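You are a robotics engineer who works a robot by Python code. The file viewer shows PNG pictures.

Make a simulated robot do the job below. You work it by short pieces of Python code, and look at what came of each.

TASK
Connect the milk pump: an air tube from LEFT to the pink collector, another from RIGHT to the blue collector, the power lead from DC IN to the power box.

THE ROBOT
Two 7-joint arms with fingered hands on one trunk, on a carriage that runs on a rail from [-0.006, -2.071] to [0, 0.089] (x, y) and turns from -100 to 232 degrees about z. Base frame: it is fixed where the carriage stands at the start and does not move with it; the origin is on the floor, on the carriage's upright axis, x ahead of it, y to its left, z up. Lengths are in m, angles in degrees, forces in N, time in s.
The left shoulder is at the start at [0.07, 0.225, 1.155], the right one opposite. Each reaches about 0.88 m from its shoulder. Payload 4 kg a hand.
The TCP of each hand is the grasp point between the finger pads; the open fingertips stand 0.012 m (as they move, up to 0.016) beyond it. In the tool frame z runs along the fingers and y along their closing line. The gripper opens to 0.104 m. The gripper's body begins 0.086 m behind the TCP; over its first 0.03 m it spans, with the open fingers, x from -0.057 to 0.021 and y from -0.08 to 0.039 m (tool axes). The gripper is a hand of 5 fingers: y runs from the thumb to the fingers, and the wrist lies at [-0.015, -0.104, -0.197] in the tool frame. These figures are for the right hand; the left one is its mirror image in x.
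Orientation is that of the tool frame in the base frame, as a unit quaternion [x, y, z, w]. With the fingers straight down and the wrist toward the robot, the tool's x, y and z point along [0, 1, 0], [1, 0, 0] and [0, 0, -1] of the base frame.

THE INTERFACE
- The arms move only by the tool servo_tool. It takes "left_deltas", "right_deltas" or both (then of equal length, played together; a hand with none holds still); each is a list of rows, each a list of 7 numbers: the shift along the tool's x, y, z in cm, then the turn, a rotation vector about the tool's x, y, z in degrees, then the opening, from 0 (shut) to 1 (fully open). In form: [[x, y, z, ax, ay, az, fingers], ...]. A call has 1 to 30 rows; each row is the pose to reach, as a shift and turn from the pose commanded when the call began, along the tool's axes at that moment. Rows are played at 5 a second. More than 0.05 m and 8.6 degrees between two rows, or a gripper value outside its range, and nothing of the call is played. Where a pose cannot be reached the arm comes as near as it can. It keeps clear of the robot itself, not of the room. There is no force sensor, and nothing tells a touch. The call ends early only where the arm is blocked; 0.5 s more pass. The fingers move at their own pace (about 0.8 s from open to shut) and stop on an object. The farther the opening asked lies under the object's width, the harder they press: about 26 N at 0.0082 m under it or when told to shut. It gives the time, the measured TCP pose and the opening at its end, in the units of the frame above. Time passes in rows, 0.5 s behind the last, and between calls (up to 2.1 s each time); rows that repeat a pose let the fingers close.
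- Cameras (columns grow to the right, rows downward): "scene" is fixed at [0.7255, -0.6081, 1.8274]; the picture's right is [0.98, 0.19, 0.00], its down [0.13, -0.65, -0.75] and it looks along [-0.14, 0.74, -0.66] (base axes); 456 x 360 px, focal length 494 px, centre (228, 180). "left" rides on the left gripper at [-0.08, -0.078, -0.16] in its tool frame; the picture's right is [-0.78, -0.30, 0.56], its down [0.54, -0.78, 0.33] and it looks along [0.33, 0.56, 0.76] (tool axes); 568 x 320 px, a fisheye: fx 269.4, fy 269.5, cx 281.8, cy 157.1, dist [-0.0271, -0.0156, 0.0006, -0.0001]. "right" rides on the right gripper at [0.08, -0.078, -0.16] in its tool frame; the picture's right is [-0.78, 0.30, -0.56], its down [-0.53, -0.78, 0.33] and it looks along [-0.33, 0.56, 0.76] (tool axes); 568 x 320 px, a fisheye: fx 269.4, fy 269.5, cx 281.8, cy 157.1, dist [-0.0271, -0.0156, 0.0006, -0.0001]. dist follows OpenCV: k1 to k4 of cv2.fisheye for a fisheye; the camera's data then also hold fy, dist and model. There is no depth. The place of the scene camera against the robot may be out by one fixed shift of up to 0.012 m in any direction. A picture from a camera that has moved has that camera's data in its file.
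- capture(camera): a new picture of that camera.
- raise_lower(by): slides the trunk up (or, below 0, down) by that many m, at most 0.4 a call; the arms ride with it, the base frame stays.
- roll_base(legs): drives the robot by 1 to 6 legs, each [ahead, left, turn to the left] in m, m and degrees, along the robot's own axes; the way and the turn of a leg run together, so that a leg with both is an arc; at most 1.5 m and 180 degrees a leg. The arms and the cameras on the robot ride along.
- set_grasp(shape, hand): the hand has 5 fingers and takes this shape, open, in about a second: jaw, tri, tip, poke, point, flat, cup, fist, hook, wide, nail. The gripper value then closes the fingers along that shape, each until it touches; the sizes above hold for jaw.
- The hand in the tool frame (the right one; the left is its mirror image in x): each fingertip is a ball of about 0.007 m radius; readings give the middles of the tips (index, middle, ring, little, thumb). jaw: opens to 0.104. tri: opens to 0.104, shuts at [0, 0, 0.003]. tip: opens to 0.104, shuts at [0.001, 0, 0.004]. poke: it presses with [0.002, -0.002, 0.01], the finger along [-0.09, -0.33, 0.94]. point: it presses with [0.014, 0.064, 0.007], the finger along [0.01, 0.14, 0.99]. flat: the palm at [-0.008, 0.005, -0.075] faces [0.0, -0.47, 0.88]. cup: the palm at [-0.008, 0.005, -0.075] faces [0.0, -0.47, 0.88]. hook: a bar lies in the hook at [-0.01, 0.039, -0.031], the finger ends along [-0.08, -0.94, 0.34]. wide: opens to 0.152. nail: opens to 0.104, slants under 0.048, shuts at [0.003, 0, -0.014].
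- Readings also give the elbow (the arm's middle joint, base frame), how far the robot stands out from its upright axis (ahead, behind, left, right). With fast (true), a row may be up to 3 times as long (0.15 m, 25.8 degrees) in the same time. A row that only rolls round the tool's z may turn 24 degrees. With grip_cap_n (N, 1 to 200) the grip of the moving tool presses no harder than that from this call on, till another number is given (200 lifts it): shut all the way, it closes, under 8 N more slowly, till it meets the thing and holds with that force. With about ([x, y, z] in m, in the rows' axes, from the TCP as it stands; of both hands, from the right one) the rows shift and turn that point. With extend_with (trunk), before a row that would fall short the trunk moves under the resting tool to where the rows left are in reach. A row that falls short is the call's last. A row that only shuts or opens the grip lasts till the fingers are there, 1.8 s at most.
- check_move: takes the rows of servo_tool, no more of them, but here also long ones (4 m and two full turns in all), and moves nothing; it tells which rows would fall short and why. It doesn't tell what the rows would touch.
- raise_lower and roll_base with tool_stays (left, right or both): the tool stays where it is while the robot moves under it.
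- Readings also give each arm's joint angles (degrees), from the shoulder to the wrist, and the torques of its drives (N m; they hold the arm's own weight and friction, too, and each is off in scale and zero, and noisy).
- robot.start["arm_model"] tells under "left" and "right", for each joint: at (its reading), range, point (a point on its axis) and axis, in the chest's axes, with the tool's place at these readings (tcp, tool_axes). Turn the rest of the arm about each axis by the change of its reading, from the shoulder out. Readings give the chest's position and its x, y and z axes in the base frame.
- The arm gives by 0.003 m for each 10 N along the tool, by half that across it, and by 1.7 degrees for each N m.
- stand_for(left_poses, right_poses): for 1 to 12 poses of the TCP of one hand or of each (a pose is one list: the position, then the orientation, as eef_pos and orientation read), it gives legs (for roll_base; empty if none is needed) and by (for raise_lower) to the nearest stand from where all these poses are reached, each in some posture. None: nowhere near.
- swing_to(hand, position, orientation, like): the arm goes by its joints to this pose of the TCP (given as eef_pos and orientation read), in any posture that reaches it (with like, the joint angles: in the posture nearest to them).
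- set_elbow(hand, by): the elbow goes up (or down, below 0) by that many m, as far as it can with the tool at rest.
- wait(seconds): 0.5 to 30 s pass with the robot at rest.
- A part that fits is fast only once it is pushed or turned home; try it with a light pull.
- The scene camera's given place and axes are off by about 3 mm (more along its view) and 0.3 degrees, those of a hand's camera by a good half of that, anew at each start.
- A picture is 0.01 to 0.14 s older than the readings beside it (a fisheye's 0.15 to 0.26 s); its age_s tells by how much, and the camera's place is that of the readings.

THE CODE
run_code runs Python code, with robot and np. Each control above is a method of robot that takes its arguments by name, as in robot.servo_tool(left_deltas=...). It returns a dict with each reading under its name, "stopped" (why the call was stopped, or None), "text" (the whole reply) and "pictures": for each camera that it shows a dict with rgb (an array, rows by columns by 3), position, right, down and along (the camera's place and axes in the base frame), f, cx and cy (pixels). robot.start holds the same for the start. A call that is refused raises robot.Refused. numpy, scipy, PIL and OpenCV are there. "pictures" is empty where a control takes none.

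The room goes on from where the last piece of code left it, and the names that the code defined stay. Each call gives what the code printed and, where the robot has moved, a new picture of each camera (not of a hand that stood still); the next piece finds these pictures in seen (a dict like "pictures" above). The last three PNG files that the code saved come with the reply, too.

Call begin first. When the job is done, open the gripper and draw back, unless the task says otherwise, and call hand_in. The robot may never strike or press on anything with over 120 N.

Request:
begin()

```text
The code runs in /workdir/runs/start0.
clock: 0.0
left_eef_pos: [0.3358, 0.4746, 1.1757]
left_orientation: [0.707, 0.707, 0.0, 0.0]
left_width: 0.1037
left_shape: jaw
left_fingertips: [[-0.0063, 0.0578, 0.0033], [0.0107, 0.0586, 0.0039], [0.0286, 0.0592, -0.0003], [0.0428, 0.0573, -0.0193], [0.0004, -0.0591, 0.0027]]
left_joint angles: [-4.2, 78.0, 62.5, 117.2, 91.3, -112.4, 17.8]
left_joint torques: [4.42, 15.76, 5.74, -0.81, -0.09, 0.58, 0.0]
left_elbow: [0.0772, 0.5588, 1.1021]
right_eef_pos: [0.5619, 0.076, 1.1904]
right_orientation: [0.707, 0.707, 0.001, 0.0]
right_width: 0.1035
right_shape: jaw
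right_fingertips: [[0.0063, 0.0584, 0.0034], [-0.0115, 0.0586, 0.0034], [-0.0278, 0.0594, 0.0004], [-0.0425, 0.0571, -0.019], [0.0005, -0.0584, 0.0014]]
right_joint angles: [112.2, 4.8, -78.0, 78.9, -106.6, 97.3, -108.6]
right_joint torques: [15.29, 2.22, 6.21, -1.85, -0.8, -0.35, 0.15]
right_elbow: [0.385, -0.2366, 1.2885]
trunk travel left (down, up): [-0.65, 0.29]
robot x, y, heading: [0.0035, -0.0018, 0.3]
stands out: [0.638, 0.228, 0.625, 2.291]
chest position: [0.0002, -0.0003, 1.1549]
chest axes: [[1.0, 0.0, 0.0], [0.0, 1.0, 0.0], [0.0, 0.0, 1.0]]
at 0 s; pictures: scene, right, left
```

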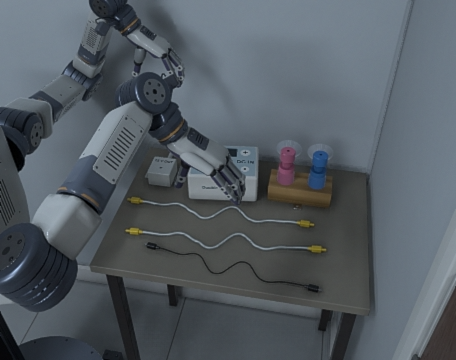

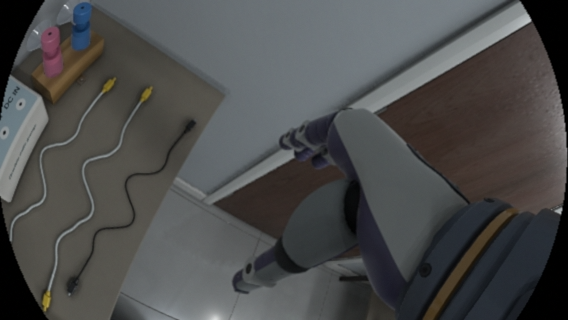

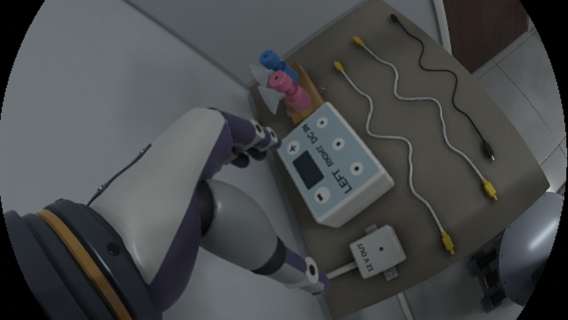

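```python
import numpy as np, cv2, json
from PIL import Image
print(robot.start.keys())
for k,v in robot.start.items():
    if k not in ('pictures','text'): print(k, v)
for c,p in robot.start['pictures'].items():
    print(c, {k:(v if k!='rgb' else v.shape) for k,v in p.items()})
def up(p, name, box=None, s=3, gain=1.0):
    im = p['rgb']
    if box is not None:
        im = im[box[1]:box[3], box[0]:box[2]]
    im = np.clip(im.astype(float)*gain,0,255).astype(np.uint8)
    im = cv2.resize(im, None, fx=s, fy=s, interpolation=cv2.INTER_CUBIC)
    Image.fromarray(im).save(name)
P=robot.start['pictures']
up(P['scene'],'a.png',(80,120,390,330),5,1.5)
up(P['left'],'b.png',(230,0,568,320),4,1.5)
up(P['right'],'c.png',(0,0,250,320),4,1.5)
print([m for m in dir(robot) if not m.startswith('_')])
```

```text
dict_keys(['stopped', 'text', 'clock', 'left_eef_pos', 'left_orientation', 'left_width', 'left_shape', 'left_fingertips', 'left_joint angles', 'left_joint torques', 'left_elbow', 'right_eef_pos', 'right_orientation', 'right_width', 'right_shape', 'right_fingertips', 'right_joint angles', 'right_joint torques', 'right_elbow', 'trunk travel left (down, up)', 'robot x, y, heading', 'stands out', 'chest position', 'chest axes', 'pictures', 'arm_model'])
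stopped None
clock 0.0
left_eef_pos [0.3358, 0.4746, 1.1757]
left_orientation [0.707, 0.707, 0.0, 0.0]
left_width 0.1037
left_shape jaw
left_fingertips [[-0.0063, 0.0578, 0.0033], [0.0107, 0.0586, 0.0039], [0.0286, 0.0592, -0.0003], [0.0428, 0.0573, -0.0193], [0.0004, -0.0591, 0.0027]]
left_joint angles [-4.2, 78.0, 62.5, 117.2, 91.3, -112.4, 17.8]
left_joint torques [4.42, 15.76, 5.74, -0.81, -0.09, 0.58, 0.0]
left_elbow [0.0772, 0.5588, 1.1021]
right_eef_pos [0.5619, 0.076, 1.1904]
right_orientation [0.707, 0.707, 0.001, 0.0]
right_width 0.1035
right_shape jaw
right_fingertips [[0.0063, 0.0584, 0.0034], [-0.0115, 0.0586, 0.0034], [-0.0278, 0.0594, 0.0004], [-0.0425, 0.0571, -0.019], [0.0005, -0.0584, 0.0014]]
right_joint angles [112.2, 4.8, -78.0, 78.9, -106.6, 97.3, -108.6]
right_joint torques [15.29, 2.22, 6.21, -1.85, -0.8, -0.35, 0.15]
right_elbow [0.385, -0.2366, 1.2885]
trunk travel left (down, up) [-0.65, 0.29]
robot x, y, heading [0.0035, -0.0018, 0.3]
stands out [0.638, 0.228, 0.625, 2.291]
chest position [0.0002, -0.0003, 1.1549]
chest axes [[1.0, 0.0, 0.0], [0.0, 1.0, 0.0], [0.0, 0.0, 1.0]]
arm_model {'left': {'at': [-4.24, 78.02, 62.48, 117.19, 91.27, -112.37, 17.83], 'range': [[-66.0, 170.0], [-23.0, 147.0], [-147.0, 147.0], [2.0, 144.0], [-164.0, 164.0], [-115.0, 115.0], [-172.0, 172.0]], 'point': [[0.07, 0.155, 0.0], [0.07, 0.225, 0.0], [0.0684, 0.3248, -0.0211], [0.0753, 0.5613, -0.0538], [0.1283, 0.5514, 0.0355], [0.2314, 0.4897, 0.217], [0.2645, 0.4897, 0.1731]], 'axis': [[0.0, -1.0, 0.0], [0.9973, 0.0, -0.0738], [0.0153, -0.9782, 0.207], [0.8511, -0.0959, -0.5162], [-0.4738, 0.2833, -0.8338], [-0.245, -0.9519, -0.1842], [-0.6019, 0.0004, 0.7986]], 'slides': [False, False, False, False, False, False, False], 'tcp': [0.3358, 0.4746, 0.0197], 'tool_axes':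 [[0.0005, 1.0, -0.0001], [1.0, -0.0005, 0.0001], [0.0001, -0.0001, -1.0]]}, 'right': {'at': [112.23, 4.84, -77.99, 78.89, -106.63, 97.33, -108.58], 'range': [[-66.0, 170.0], [-23.0, 147.0], [-147.0, 147.0], [2.0, 144.0], [-164.0, 164.0], [-115.0, 115.0], [-172.0, 172.0]], 'point': [[0.07, -0.155, 0.0], [0.07, -0.225, 0.0], [0.1641, -0.2336, 0.0385], [0.3835, -0.2342, 0.1327], [0.4196, -0.1434, 0.1691], [0.4578, 0.0612, 0.2327], [0.4909, 0.0612, 0.1888]], 'axis': [[0.0, -1.0, 0.0], [0.3784, 0.0, -0.9256], [0.9223, -0.0844, 0.3771], [-0.3864, -0.2073, 0.8987], [0.1754, 0.9401, 0.2923], [-0.7571, 0.3186, -0.5704], [0.6018, 0.0003, -0.7986]], 'slides': [False, False, False, False, False, False, False], 'tcp': [0.5622, 0.0763, 0.0355], 'tool_axes': [[-0.0002, 1.0, 0.0003], [1.0, 0.0002, 0.0], [0.0, 0.0003, -1.0]]}}
scene {'position': array([ 0.7255, -0.6081,  1.8274]), 'right': array([0.9814, 0.1917, 0.    ]), 'down': array([ 0.1261, -0.6453, -0.7534]), 'along': array([-0.1445,  0.7395, -0.6575]), 'f': 494.5, 'cx': 228.0, 'cy': 180.0, 'age_s': 0.11, 'rgb': (360, 456, 3)}
right {'position': array([0.4843, 0.1555, 1.3514]), 'right': array([ 0.2976, -0.7759,  0.5561]), 'down': array([-0.7764, -0.5357, -0.3321]), 'along': array([ 0.5556, -0.3329, -0.7619]), 'f': 269.4, 'cx': 281.8, 'cy': 157.1, 'fy': 269.5, 'dist': array([-0.0271, -0.0156,  0.0006, -0.0001]), 'model': 'fisheye', 'age_s': 0.206, 'rgb': (320, 568, 3)}
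left {'position': array([0.2596, 0.3949, 1.3341]), 'right': array([-0.2962, -0.7768, -0.5557]), 'down': array([-0.7771,  0.5342, -0.3327]), 'along': array([ 0.5553,  0.3332, -0.7619]), 'f': 269.4, 'cx': 281.8, 'cy': 157.1, 'fy': 269.5, 'dist': array([-0.0271, -0.0156,  0.0006, -0.0001]), 'model': 'fisheye', 'age_s': 0.173, 'rgb': (320, 568, 3)}
['Refused', 'start']
at 0 s; pictures: a.png, b.png, c.png
```

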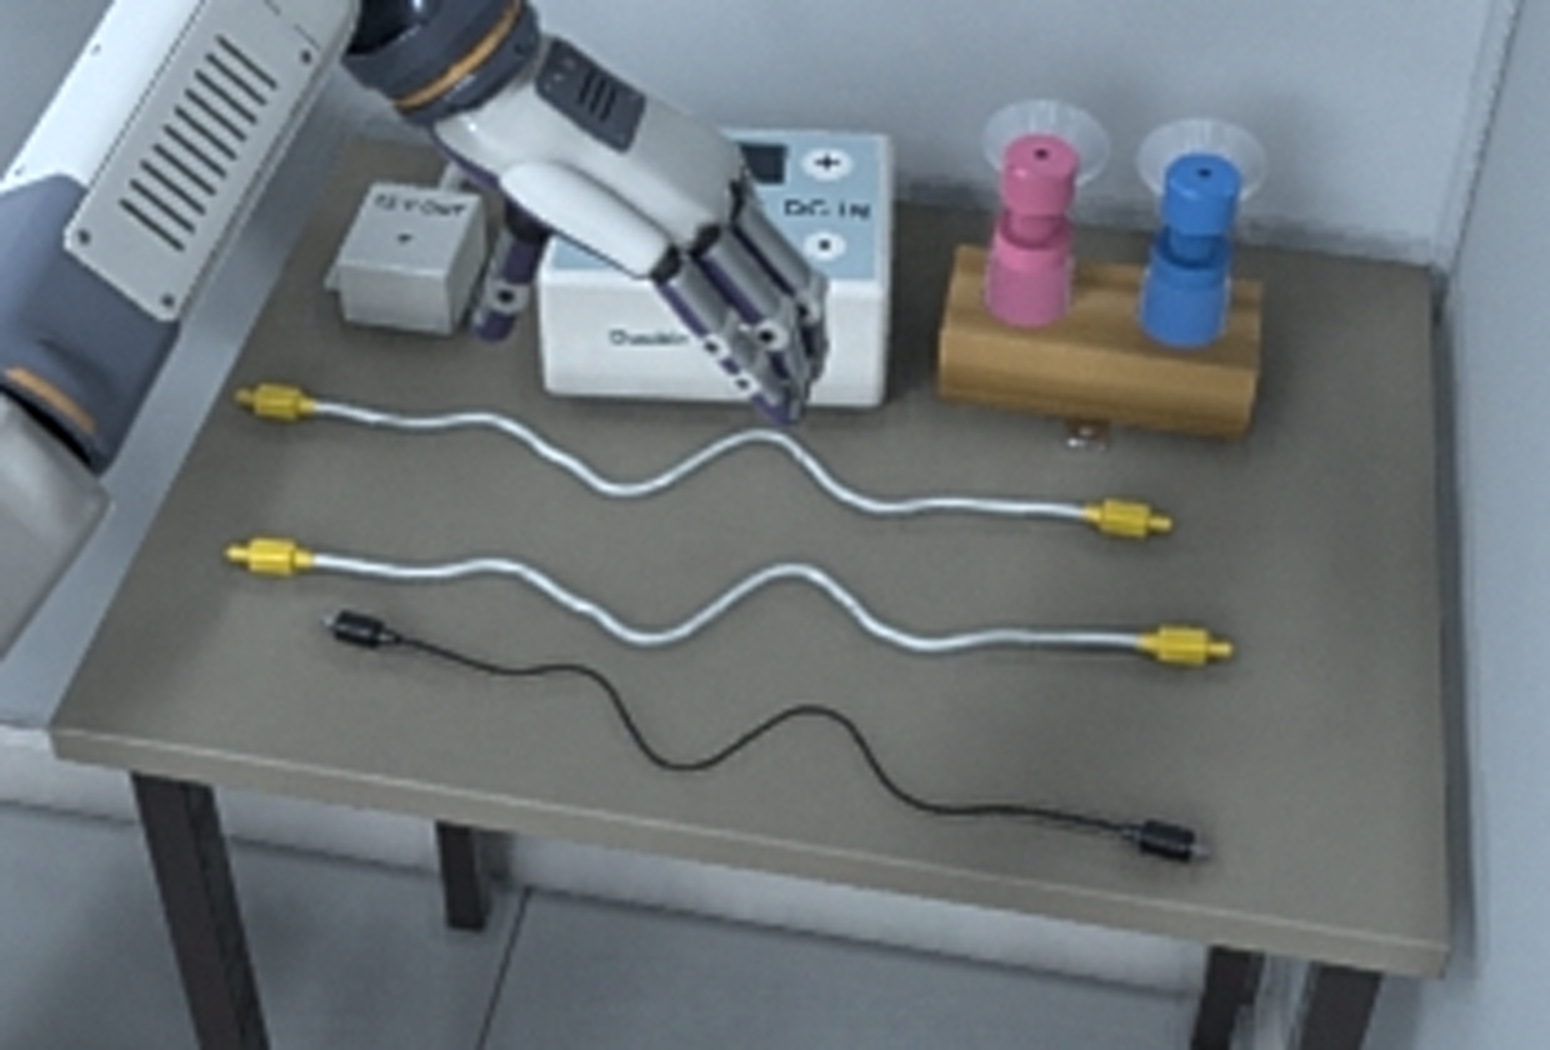

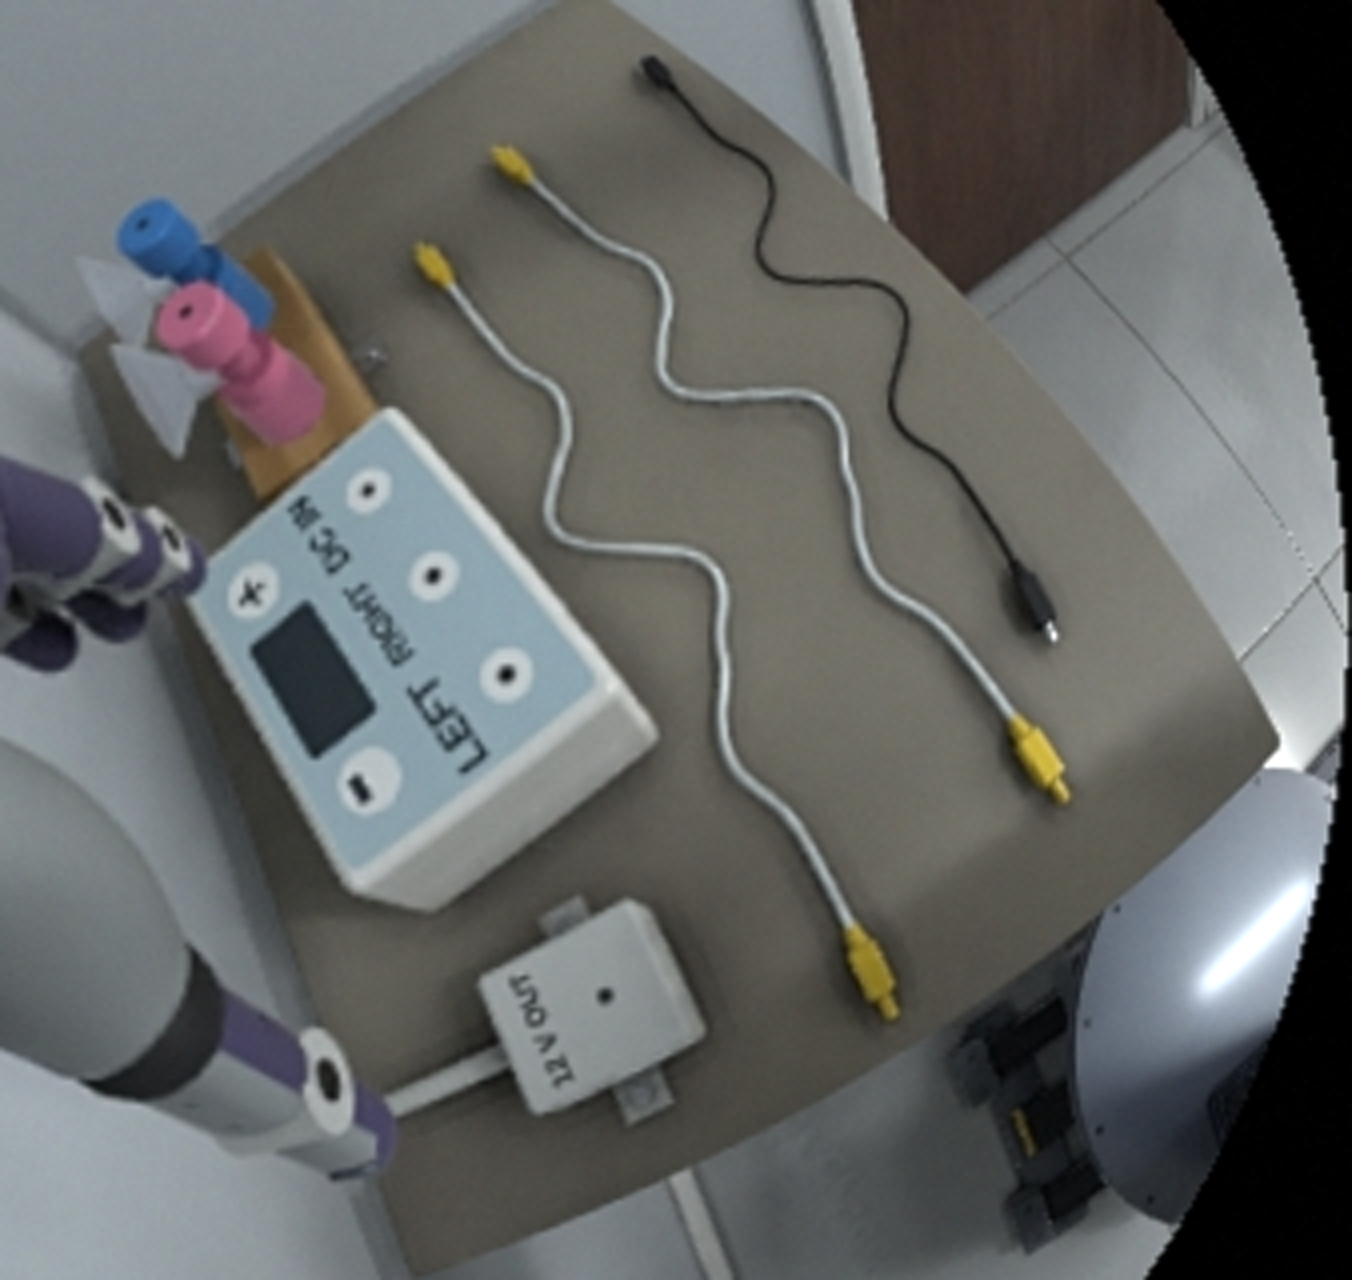

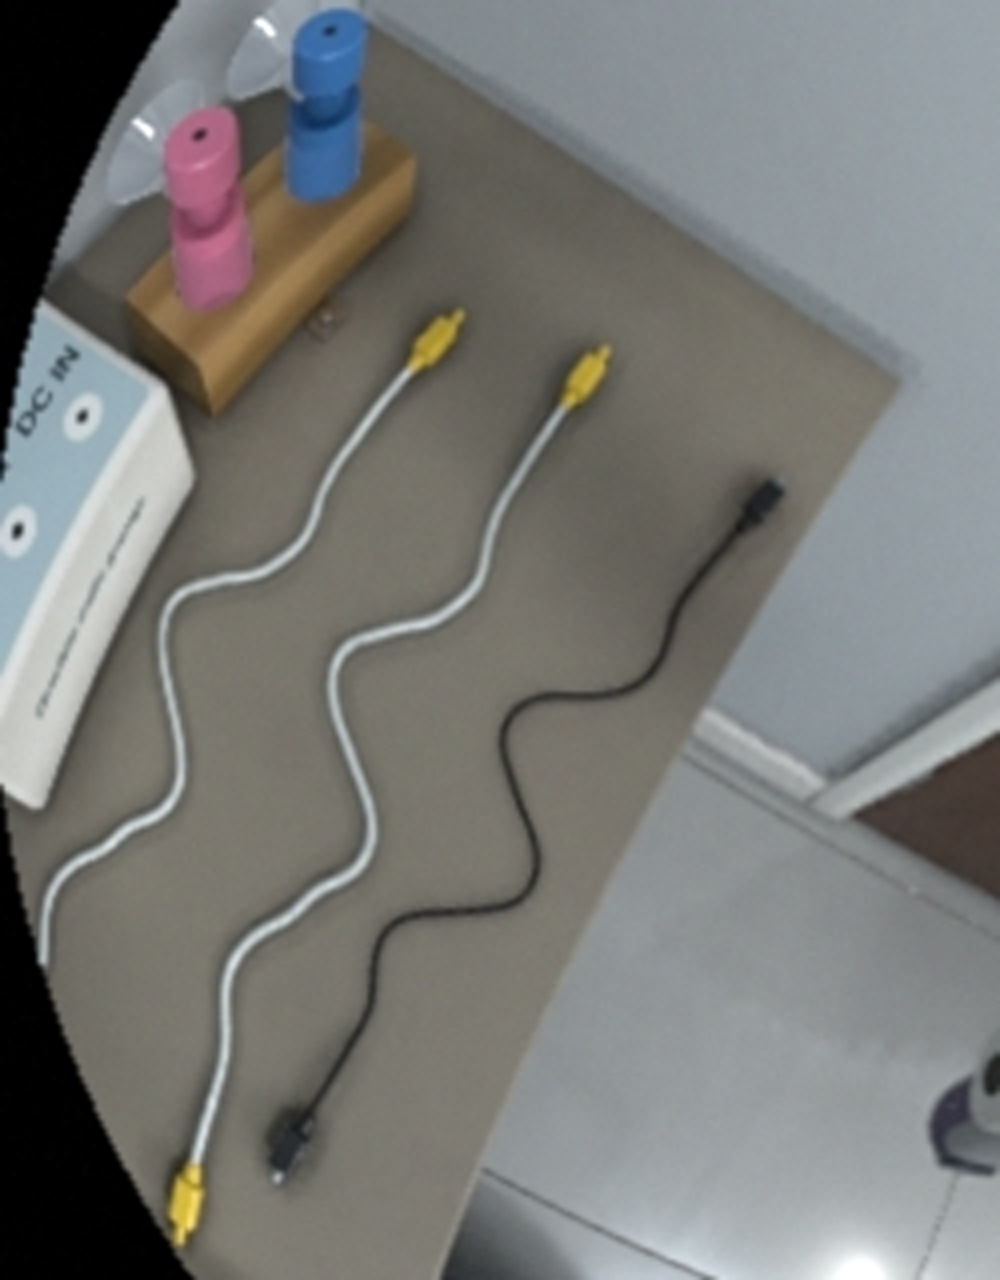

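```python
from scipy.spatial.transform import Rotation as Rot
import time
np.set_printoptions(precision=4, suppress=True, linewidth=150)
def camR(p): return np.array([p['right'],p['down'],p['along']]).T
def ray(p,u,v):
    if p.get('model')=='fisheye':
        x=(u-p['cx'])/p['f']; y=(v-p['cy'])/p['fy']
        td=np.hypot(x,y); k=p['dist']; t=td
        for i in range(20):
            f=t*(1+k[0]*t**2+k[1]*t**4+k[2]*t**6+k[3]*t**8)-td
            df=1+3*k[0]*t**2+5*k[1]*t**4+7*k[2]*t**6+9*k[3]*t**8
            t-=f/df
        s=np.sin(t)/td if td>1e-9 else 1
        d=np.array([x*s,y*s,np.cos(t)])
    else:
        d=np.array([(u-p['cx'])/p['f'],(v-p['cy'])/p['f'],1]); d/=np.linalg.norm(d)
    d=camR(p)@d
    return np.array(p['position']), d/np.linalg.norm(d)
def proj(p,X):
    X=np.atleast_2d(X)
    c=(X-p['position'])@camR(p)
    if p.get('model')=='fisheye':
        r=np.hypot(c[:,0],c[:,1]); t=np.arctan2(r,c[:,2]); k=p['dist']
        td=t*(1+k[0]*t**2+k[1]*t**4+k[2]*t**6+k[3]*t**8)
        o=np.stack([p['cx']+p['f']*td*c[:,0]/r, p['cy']+p['fy']*td*c[:,1]/r],1)
    else:
        o=np.stack([p['cx']+p['f']*c[:,0]/c[:,2], p['cy']+p['f']*c[:,1]/c[:,2]],1)
    return o if len(o)>1 else o[0]
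def tri(obs):
    A=np.zeros((3,3)); b=np.zeros(3); rs=[]
    for p,u,v in obs:
        o,d=ray(p,u,v); M=np.eye(3)-np.outer(d,d); A+=M; b+=M@o; rs.append((o,M))
    X=np.linalg.solve(A,b)
    return X,[round(float(np.linalg.norm(M@(X-o)))*1000,1) for o,M in rs]
def onz(p,u,v,z):
    o,d=ray(p,u,v); return o+d*(z-o[2])/d[2]
S=lambda x,y:(P['scene'],80+(x+.5)/5-.5,120+(y+.5)/5-.5)
L=lambda x,y:(P['left'],230+(x+.5)/4-.5,(y+.5)/4-.5)
R=lambda x,y:(P['right'],(x+.5)/4-.5,(y+.5)/4-.5)
pts={'pink':[S(1042,154),L(186,312),R(199,135)],'blue':[S(1204,174),L(142,224),R(331,31)],
'dcin':[S(824,245),L(368,490),R(82,416)],'RIGHT':[L(433,576),R(17,530)],'box':[S(405,238),L(605,996)],
't1R':[S(1125,519),L(435,265),R(436,340)],'t2R':[S(1183,647),L(513,165),R(586,376)],'pR':[S(1168,842),L(657,73),R(764,502)],
't1L':[S(278,402),L(872,972)],'t2L':[S(272,556),L(1040,758),R(186,1205)],'pL':[S(357,629),L(1035,603),R(289,1148)],
'cornerFR':[S(1447,945),R(902,380)],'cornerFL':[S(52,728),L(1280,742)],'cornerBL':[S(348,138),L(415,1275)]}
for k,v in pts.items(): print(k,*tri(v))
```

```text
pink [0.6829 0.4916 0.9883] [2.8, 3.2, 3.1]
blue [0.7717 0.4913 0.9879] [2.5, 3.7, 3.0]
dcin [0.5683 0.4657 0.9268] [5.2, 4.1, 3.5]
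RIGHT [0.5131 0.4617 0.921 ] [1.5, 1.5]
box [0.3126 0.4803 0.8806] [6.6, 6.6]
t1R [0.7543 0.3715 0.8373] [4.7, 3.7, 1.5]
t2R [0.7916 0.2863 0.8352] [5.0, 3.5, 1.6]
pR [0.7919 0.1602 0.8325] [4.4, 3.1, 1.3]
t1L [0.2641 0.3743 0.8329] [7.1, 7.1]
t2L [0.3027 0.2568 0.8316] [8.4, 5.7, 2.8]
pL [0.3649 0.216  0.8313] [9.0, 4.8, 4.3]
cornerFR [0.9255 0.1311 0.8241] [3.1, 3.1]
cornerFL [0.2249 0.1282 0.8204] [6.5, 6.5]
cornerBL [0.226  0.6282 0.8335] [8.7, 8.7]
at 0 s; pictures: none, as the robot has not moved
```

```python
ST={'r':robot.start}
LOG=[]
def upd(r):
    if 'right_eef_pos' in r: ST['r']=r
    if r.get('stopped'): print('STOPPED:',r['stopped'])
    return r
def pose(h,r=None):
    r=r or ST['r']
    return np.array(r[h+'_eef_pos'],float), Rot.from_quat(r[h+'_orientation']).as_matrix()
def grip(h,g,n=1,**kw):
    return upd(robot.servo_tool(**{h+'_deltas':[[0,0,0,0,0,0,g]]*n},**kw))
ims=[]
for sh in ['tip','tri','nail']:
    r=upd(robot.set_grasp(shape=sh,hand='right'))
    print(sh,'open',r['right_width'],r['right_fingertips'])
    for g in [0.35,0.14,0.0]:
        r=grip('right',g)
        print(sh,g,r['right_width'],r['right_fingertips'], r['right_eef_pos'], list(r['pictures'].keys()))
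        if g==0.14:
            c=robot.capture(camera='right'); s=robot.capture(camera='scene')
            a=cv2.resize(c['pictures']['right']['rgb'][60:320,180:480],None,fx=2,fy=2,interpolation=cv2.INTER_CUBIC)
            b=cv2.resize(s['pictures']['scene']['rgb'][110:214,160:280],None,fx=5,fy=5,interpolation=cv2.INTER_CUBIC)
            ims.append(np.hstack([a,b]))
Image.fromarray(np.clip(np.vstack(ims)*1.4,0,255).astype(np.uint8)).save('a.png')
print(r['text']); print(c.keys())
```

```text
tip open 0.1035 [[0.0003, 0.0577, 0.0027], [-0.0095, -0.0029, -0.0425], [-0.0249, -0.0086, -0.0497], [-0.0365, -0.009, -0.0557], [0.0005, -0.0584, 0.0014]]
tip 0.35 0.0343 [[0.0001, 0.0233, 0.0036], [-0.0085, -0.0037, -0.0474], [-0.0251, -0.0066, -0.0551], [-0.0361, -0.008, -0.061], [0.0002, -0.025, 0.0037]] [0.5618, 0.076, 1.1904] []
tip 0.14 0.0133 [[0.0007, 0.0128, 0.0046], [-0.0085, -0.0037, -0.0474], [-0.0251, -0.0066, -0.0551], [-0.0361, -0.0074, -0.062], [0.0001, -0.0132, 0.0037]] [0.5618, 0.076, 1.1904] []
tip 0.0 0.0 [[0.0022, 0.0042, 0.004], [-0.0095, -0.0041, -0.0499], [-0.0247, -0.0067, -0.0579], [-0.0355, -0.0078, -0.0654], [-0.0027, -0.0037, 0.0022]] [0.5618, 0.076, 1.1904] []
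tri open 0.0959 [[0.0065, 0.0522, 0.0047], [-0.0096, 0.0522, 0.0041], [-0.0246, -0.0073, -0.057], [-0.036, -0.0082, -0.0638], [-0.0005, -0.054, 0.0031]]
tri 0.35 0.0356 [[0.0092, 0.0246, 0.0035], [-0.009, 0.0252, 0.0044], [-0.0252, -0.0065, -0.0547], [-0.0356, -0.008, -0.0617], [0.0002, -0.0259, 0.0031]] [0.5618, 0.076, 1.1904] []
tri 0.14 0.0132 [[0.0085, 0.0133, 0.0023], [-0.0092, 0.0135, 0.0041], [-0.0255, -0.0067, -0.0562], [-0.0356, -0.008, -0.0617], [0.0003, -0.0115, 0.0025]] [0.5618, 0.076, 1.1904] []
tri 0.0 0.0 [[0.0085, 0.0027, 0.0029], [-0.0092, 0.0018, 0.0029], [-0.0257, -0.0067, -0.0584], [-0.0361, -0.0083, -0.0638], [0.0, -0.0032, 0.002]] [0.5618, 0.076, 1.1904] []
nail open 0.0952 [[0.0009, 0.055, 0.0037], [-0.0093, -0.0045, -0.0454], [-0.0247, -0.0054, -0.0562], [-0.0355, -0.0078, -0.0626], [-0.0011, -0.0558, 0.0029]]
nail 0.35 0.0366 [[0.0025, 0.0251, -0.0141], [-0.0089, -0.0046, -0.0462], [-0.0251, -0.008, -0.0553], [-0.0362, -0.0095, -0.0621], [0.0021, -0.0258, -0.0149]] [0.5618, 0.076, 1.1904] []
nail 0.14 0.0141 [[0.0032, 0.0138, -0.0144], [-0.0091, -0.0045, -0.0481], [-0.0251, -0.0069, -0.0546], [-0.036, -0.0073, -0.0625], [0.0037, -0.015, -0.0147]] [0.5618, 0.076, 1.1904] []
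nail 0.0 0.0 [[0.0052, 0.0031, -0.0142], [-0.0091, -0.0046, -0.0488], [-0.0251, -0.0066, -0.0561], [-0.0364, -0.008, -0.0631], [0.0028, -0.0081, -0.0151]] [0.5618, 0.076, 1.1904] []
clock: 16.1
left_eef_pos: [0.3358, 0.4746, 1.1757]
left_orientation: [0.707, 0.707, 0.0, 0.0]
left_width: 0.1037
left_shape: jaw
left_fingertips: [[-0.0063, 0.0578, 0.0033], [0.0107, 0.0586, 0.0039], [0.0286, 0.0592, -0.0003], [0.0428, 0.0573, -0.0193], [0.0004, -0.0591, 0.0027]]
left_joint angles: [-4.2, 78.0, 62.5, 117.2, 91.3, -112.4, 17.8]
left_joint torques: [4.37, 15.87, 5.81, -0.82, -0.1, 0.56, -0.01]
left_elbow: [0.0772, 0.5588, 1.1021]
right_eef_pos: [0.5618, 0.076, 1.1904]
right_orientation: [0.707, 0.707, 0.001, 0.0]
right_width: 0.0
right_shape: nail
right_fingertips: [[0.0052, 0.0031, -0.0142], [-0.0091, -0.0046, -0.0488], [-0.0251, -0.0066, -0.0561], [-0.0364, -0.008, -0.0631], [0.0028, -0.0081, -0.0151]]
right_joint angles: [112.2, 4.8, -78.0, 78.9, -106.6, 97.3, -108.6]
right_joint torques: [15.5, 1.56, 6.59, -1.78, -0.8, -0.3, 0.19]
right_elbow: [0.385, -0.2366, 1.2885]
right joints allow a turn about the tool's z of: [60.0, -50.0]
trunk travel left (down, up): [-0.65, 0.29]
robot x, y, heading: [0.0035, -0.0018, 0.3]
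stands out: [0.611, 0.228, 0.625, 2.291]
chest position: [0.0002, -0.0003, 1.1549]
chest axes: [[1.0, 0.0, 0.0], [0.0, 1.0, 0.0], [0.0, 0.0, 1.0]]
dict_keys(['stopped', 'text', 'taken', 'pictures'])
at 16 s; pictures: scene, right, a.png
```

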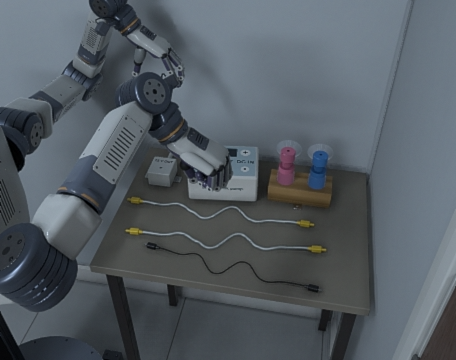

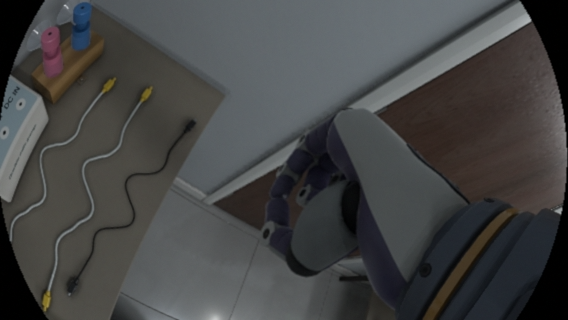

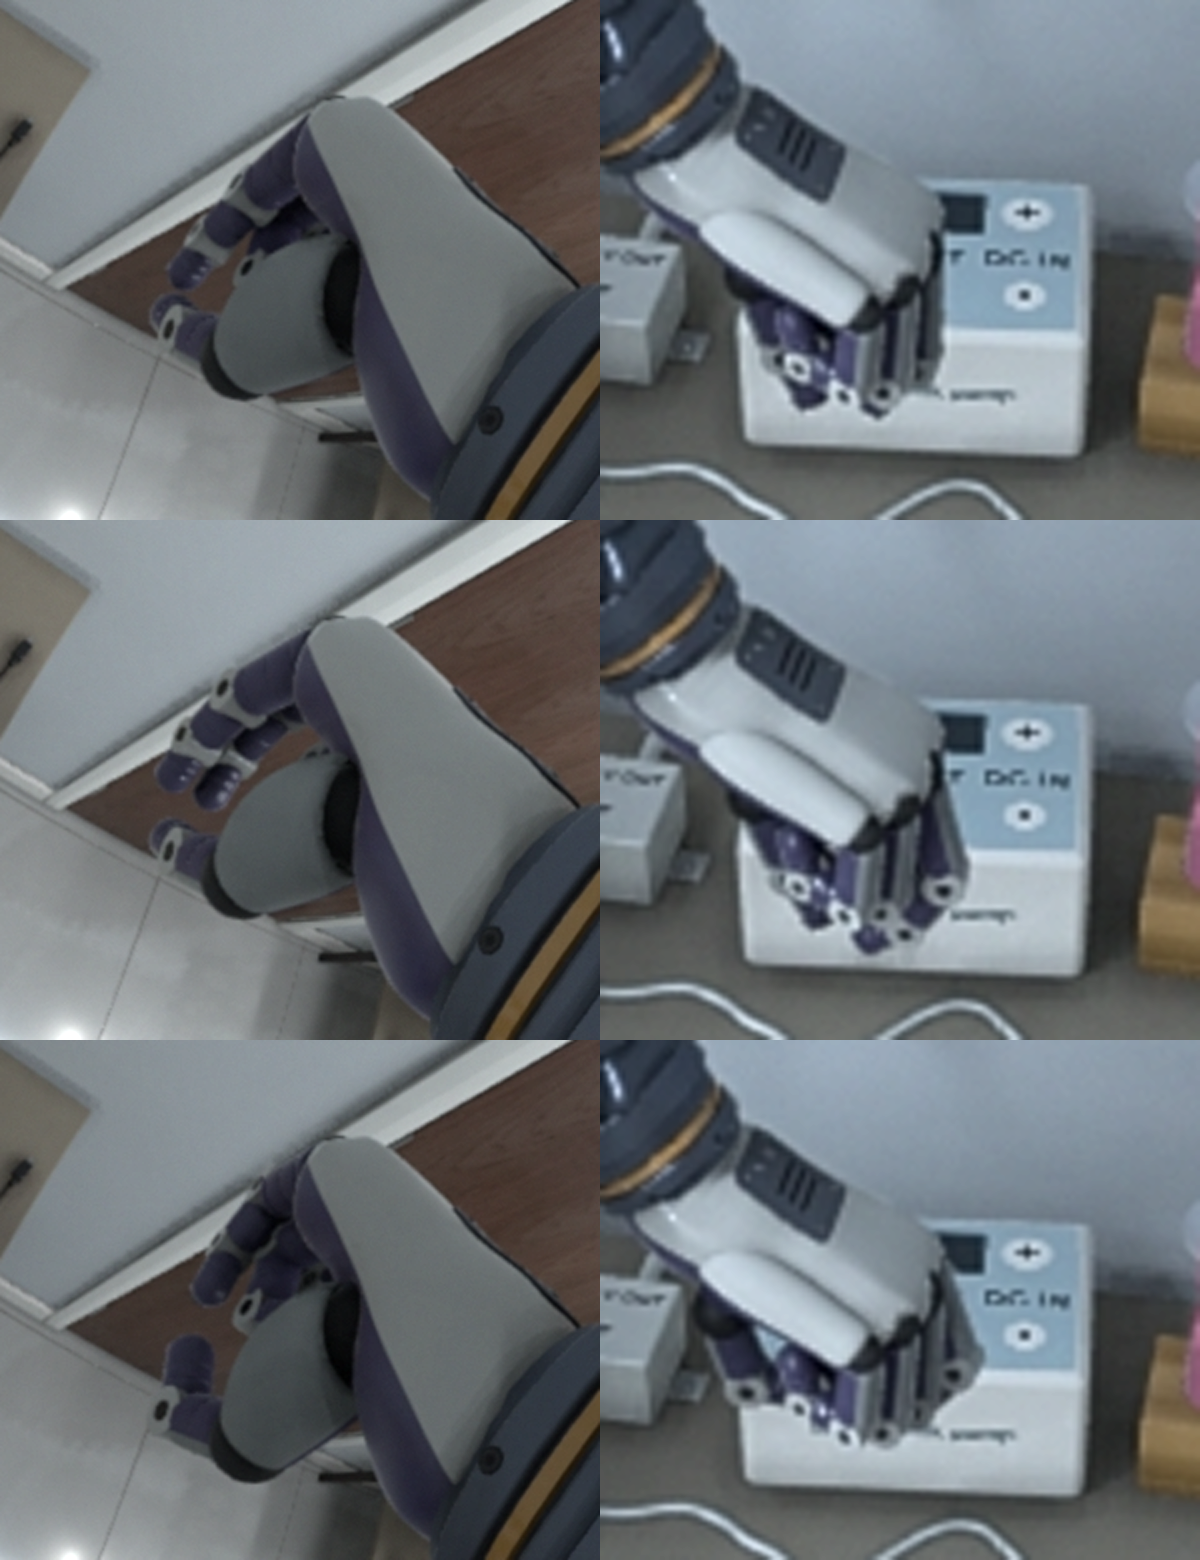

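```python
from scipy.optimize import least_squares
AM=robot.start['arm_model']
def rodr(a,t):
    K=np.array([[0,-a[2],a[1]],[a[2],0,-a[0]],[-a[1],a[0],0]])
    return np.eye(3)+np.sin(t)*K+(1-np.cos(t))*K@K
MD={}
for h in AM:
    m=AM[h]; ax=np.array(m['axis']); ax/=np.linalg.norm(ax,axis=1)[:,None]
    MD[h]=dict(at=np.array(m['at']),ax=ax,pt=np.array(m['point']),tcp=np.array(m['tcp']),R=Rot.from_matrix(np.array(m['tool_axes']).T).as_matrix(),rng=np.array(m['range']))
def fk(h,q,full=False):
    m=MD[h]; R_=np.eye(3); t=np.zeros(3); ps=[]; axs=[]
    for i in range(7):
        ps.append(R_@m['pt'][i]+t); axs.append(R_@m['ax'][i])
        Ri=rodr(m['ax'][i],np.radians(q[i]-m['at'][i])); ti=m['pt'][i]-Ri@m['pt'][i]
        t=R_@ti+t; R_=R_@Ri
    p=R_@m['tcp']+t; Rt=R_@m['R']
    return (p,Rt,np.array(ps),np.array(axs)) if full else (p,Rt)
def Rz(d): return rodr([0,0,1],np.radians(d))
def chest(stand): return np.array([0,stand[0],stand[2]]), Rz(stand[1])
def ik(h,p,R_,stand,q0,it=80,center=0.0):
    c,Rc=chest(stand); pl=Rc.T@(p-c); Rl=Rc.T@R_; m=MD[h]; q=np.array(q0,float); lo=m['rng'][:,0]+2; hi=m['rng'][:,1]-2
    mid=(lo+hi)/2
    for k in range(it):
        pp,Rt,ps,axs=fk(h,q,True)
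        e=np.r_[pl-pp,0.25*Rot.from_matrix(Rl@Rt.T).as_rotvec()]
        J=np.vstack([np.cross(axs,pp-ps).T,0.25*axs.T])
        Ji=J.T@np.linalg.inv(J@J.T+1e-4*np.eye(6))
        dq=Ji@e
        if center and k<it-12:
            u=(q-mid)/((hi-lo)/2)
            dq+=(np.eye(7)-Ji@J)@(-center*u**5)
        elif np.linalg.norm(e)<2e-4: break
        n=np.abs(dq).max()
        if n>0.35: dq*=0.35/n
        q=np.clip(q+np.degrees(dq),lo,hi)
    pp,Rt,ps,axs=fk(h,q,True)
    err=np.linalg.norm(np.r_[pl-pp,0.25*Rot.from_matrix(Rl@Rt.T).as_rotvec()])
    return q,err,(Rc@ps.T).T+c
def margin(h,q): 
    r=MD[h]['rng']; return np.minimum(q-r[:,0],r[:,1]-q).min()
SG={'right':1,'left':-1}
def dtool(h,a): a=np.radians(a); return np.array([SG[h]*np.sin(a),0,np.cos(a)])
def frame(a1,b1,a2,b2):
    def F(a,b):
        a=np.array(a,float)/np.linalg.norm(a); b=np.array(b,float); b=b-a*(a@b); b/=np.linalg.norm(b); return np.array([a,b,np.cross(a,b)]).T
    return F(a2,b2)@F(a1,b1).T
def Rpick(h,dvec,a): return frame(dtool(h,a),[0,0,1],dvec,[0,0,-1])
def Rins(h,yaw,a): return frame(dtool(h,a),[0,1,0],[0,0,-1],[np.cos(np.radians(yaw)),np.sin(np.radians(yaw)),0])
rng=np.random.default_rng(0)
def best_ik(h,p,R_,stand,n=6):
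    best=None
    for i in range(n):
        r=MD[h]['rng']; q0=r[:,0]+(r[:,1]-r[:,0])*(0.2+0.6*rng.random(7))
        q,e,ps=ik(h,p,R_,stand,q0,it=50,center=0.3)
        if e<1e-3 and (best is None or margin(h,q)>best[1]): best=(q,margin(h,q),ps)
    return best
for h in MD:
    p,Rt,ps,_=fk(h,MD[h]['at'],True); print(h,np.linalg.norm(ps[3]-ps[1]),np.linalg.norm(ps[5]-ps[3]),Rt.T@(ps[5]-p),Rt.T@(ps[6]-p))
t0=time.time()
PL={'t1L':([0.264,0.374,0.835],[-1,0,0]),'t2L':([0.303,0.257,0.835],[-1,0,0]),'pL':([0.365,0.216,0.835],[-1,0,0]),
    't1R':([0.754,0.372,0.835],[1,0,0]),'t2R':([0.79,0.286,0.835],[1,0,0]),'pR':([0.792,0.16,0.835],[1,0,0])}
for stand in [(0,0,1.155),(0,45,1.155),(0.08,70,1.155),(-0.2,0,1.155),(-0.1,-35,1.155)]:
    print(stand)
    for h in ['left','right']:
        for a in [55,-40]:
            o=[]
            for k,(p,d) in PL.items():
                b=best_ik(h,np.array(p),Rpick(h,d,a),stand,3); o.append(f"{k}:{'--' if b is None else int(b[1])}")
            print('  ',h,a,o)
print(time.time()-t0)
```

```text
left 0.340617410007181 0.32066557345621 [ 0.015  -0.1044 -0.1973] [ 0.015  -0.0713 -0.1534]
right 0.3405527565590976 0.3205957735217356 [-0.015  -0.1044 -0.1972] [-0.015  -0.0713 -0.1533]
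(0, 0, 1.155)
   left 55 ['t1L:30', 't2L:7', 'pL:28', 't1R:36', 't2R:13', 'pR:14']
   left -40 ['t1L:2', 't2L:--', 'pL:--', 't1R:43', 't2R:41', 'pR:45']
   right 55 ['t1L:--', 't2L:15', 'pL:19', 't1R:--', 't2R:--', 'pR:--']
   right -40 ['t1L:--', 't2L:--', 'pL:--', 't1R:--', 't2R:--', 'pR:--']
(0, 45, 1.155)
   left 55 ['t1L:15', 't2L:22', 'pL:9', 't1R:--', 't2R:--', 'pR:--']
   left -40 ['t1L:--', 't2L:--', 'pL:--', 't1R:--', 't2R:--', 'pR:--']
   right 55 ['t1L:43', 't2L:27', 'pL:30', 't1R:--', 't2R:--', 'pR:18']
   right -40 ['t1L:--', 't2L:12', 'pL:--', 't1R:54', 't2R:--', 'pR:56']
(0.08, 70, 1.155)
   left 55 ['t1L:--', 't2L:--', 'pL:--', 't1R:--', 't2R:--', 'pR:--']
   left -40 ['t1L:--', 't2L:--', 'pL:--', 't1R:--', 't2R:--', 'pR:--']
   right 55 ['t1L:11', 't2L:4', 'pL:12', 't1R:22', 't2R:26', 'pR:26']
   right -40 ['t1L:20', 't2L:18', 'pL:14', 't1R:46', 't2R:46', 'pR:25']
(-0.2, 0, 1.155)
   left 55 ['t1L:12', 't2L:13', 'pL:13', 't1R:39', 't2R:36', 'pR:32']
   left -40 ['t1L:17', 't2L:6', 'pL:4', 't1R:--', 't2R:--', 'pR:22']
   right 55 ['t1L:--', 't2L:--', 'pL:--', 't1R:--', 't2R:--', 'pR:--']
   right -40 ['t1L:--', 't2L:--', 'pL:--', 't1R:--', 't2R:--', 'pR:--']
(-0.1, -35, 1.155)
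   left 55 ['t1L:15', 't2L:19', 'pL:27', 't1R:45', 't2R:30', 'pR:24']
   left -40 ['t1L:23', 't2L:17', 'pL:6', 't1R:38', 't2R:52', 'pR:56']
   right 55 ['t1L:--', 't2L:--', 'pL:--', 't1R:--', 't2R:--', 'pR:--']
   right -40 ['t1L:--', 't2L:--', 'pL:--', 't1R:--', 't2R:--', 'pR:--']
7.846805095672607
at 16 s; pictures: none, as the robot has not moved
```

```python
from scipy.spatial.transform import Slerp
G={'left':1.0,'right':0.0}
def rows_for(h,wps,step=0.025,ang=5.5,g=None,base=None):
    p0,R0=base or pose(h); rows=[]; pa,Ra=p0,R0
    for p,R_ in wps:
        p=np.array(p,float)
        rv=Rot.from_matrix(Ra.T@R_).as_rotvec()
        n=max(1,int(np.ceil(max(np.linalg.norm(p-pa)/step,np.degrees(np.linalg.norm(rv))/ang))))
        for i in range(1,n+1):
            rows.append((pa+(p-pa)*i/n, Ra@Rot.from_rotvec(rv*i/n).as_matrix()))
        pa,Ra=p,R_
    return rows
def rel(base,ps,g):
    p0,R0=base
    return [[float(x) for x in np.r_[R0.T@(p-p0)*100,np.degrees(Rot.from_matrix(R0.T@R_).as_rotvec()),g]] for p,R_ in ps]
def path(h,wps,step=0.025,ang=5.5,g=None,check=True,quiet=False,**kw):
    if g is not None: G[h]=g
    ps=rows_for(h,wps,step,ang); base=pose(h); r=None
    while ps:
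        ch=ps[:24]; ps=ps[24:]
        r=upd(robot.servo_tool(**{h+'_deltas':rel(base,ch,G[h])},**kw))
        base=ch[-1]
        p,R_=pose(h); e=np.linalg.norm(p-base[0]); ea=np.degrees(np.linalg.norm(Rot.from_matrix(R_.T@base[1]).as_rotvec()))
        if r['stopped'] or e>0.01 or ea>4:
            print('OFF',e,ea,r['text'][:400]); raise RuntimeError('move fell short')
    if not quiet: print(h,'at',p,'err mm',(p-base[0])*1000,'deg',round(ea,2),'q',r[h+'_joint angles'],'elbow',r[h+'_elbow'])
    return r
def move(h,p,R_=None,**kw): return path(h,[(p,pose(h)[1] if R_ is None else R_)],**kw)
def chk(h,wps):
    ps=rows_for(h,wps,step=0.05,ang=15)
    return robot.check_move(**{h+'_deltas':rel(pose(h),ps[:30],G[h])})['text']
def grip(h,g,n=1,**kw):
    G[h]=g
    return upd(robot.servo_tool(**{h+'_deltas':[[0,0,0,0,0,0,g]]*n},**kw))
def shape(h,s):
    G[h]=1.0; return upd(robot.set_grasp(shape=s,hand=h))
def cap(c,n=1):
    ps=[robot.capture(camera=c)['pictures'][c] for i in range(n)]
    p=dict(ps[-1]); p['rgb']=np.mean([q['rgb'] for q in ps],0).round().astype(np.uint8); p['cam']=c
    if c!='scene': p['tool']=pose(c)
    return p
TC={}
for h in ['left','right']:
    p0,R0=pose(h,robot.start); TC[h]=(R0.T@(P[h]['position']-p0),R0.T@camR(P[h])); print(h,TC[h][0],proj(P[h],p0))
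RD=np.array([[0,1,0],[1,0,0],[0,0,-1.]]).T
def RR(yaw=0,tx=0,ty=0): return Rz(yaw)@RD@Rot.from_rotvec(np.radians([tx,ty,0])).as_matrix()
shape('left','tip'); grip('left',0.2)
shape('right','tip'); grip('right',0.2)
move('right',[0.50,-0.10,1.19])
print(chk('left',[([0.47,0.50,1.05],RR(0))]))
```

```text
left [-0.0797 -0.0762 -0.1584] [286.7683 207.7079]
right [ 0.0797 -0.0774 -0.161 ] [275.2207 206.6711]
right at [ 0.5015 -0.1017  1.1912] err mm [ 1.5 -1.7  1.2] deg 0.11 q [113.4, 36.2, -75.4, 109.5, -98.3, 99.6, -108.8] elbow [0.3272, -0.411, 1.274]
every row is in reach
left fingertips at the last pose, as now bent (base frame): [[0.487, 0.5, 1.045], [0.466, 0.509, 1.096], [0.463, 0.525, 1.104], [0.462, 0.536, 1.111], [0.452, 0.5, 1.046]]
at 24 s; pictures: scene, right, left
```

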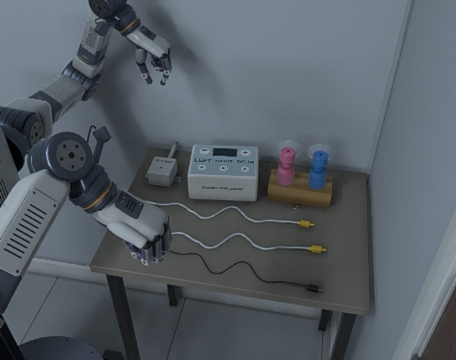

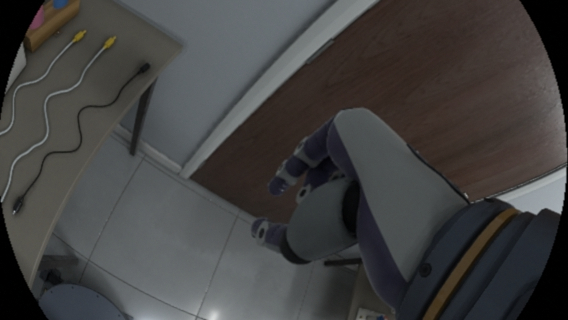

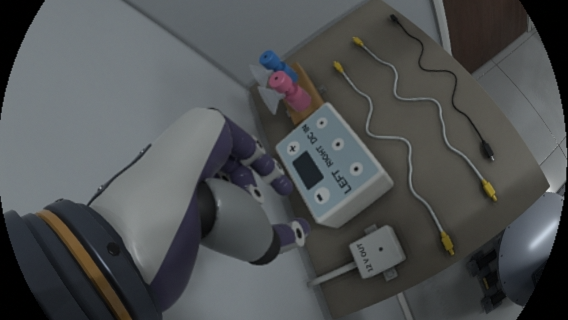

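```python
V=[]
def view(h,n=3):
    p=cap(h,n); V.append(p); p0,R0=p['tool']
    print(len(V)-1,h,'cam in tool',R0.T@(p['position']-p0),np.degrees(Rot.from_matrix(TC[h][1].T@R0.T@camR(p)).as_rotvec()).round(2))
    return p
view('left'); view('right')
move('left',[0.47,0.48,1.03],RR(0))
p=view('left'); up(p,'a.png',(200,0,568,320),4,1.4)
```

```text
0 left cam in tool [-0.0796 -0.0762 -0.1583] [ 0.02  0.01 -0.02]
1 right cam in tool [ 0.0787 -0.0788 -0.1593] [0.13 0.05 0.06]
left at [0.4691 0.4801 1.0298] err mm [-0.9  0.1 -0.2] deg 0.27 q [-12.7, 80.1, 33.2, 111.2, 77.7, -76.9, 15.9] elbow [0.0743, 0.5604, 1.1058]
2 left cam in tool [-0.0794 -0.0776 -0.1585] [0.05 0.02 0.01]
at 26 s; pictures: scene, left, a.png
```

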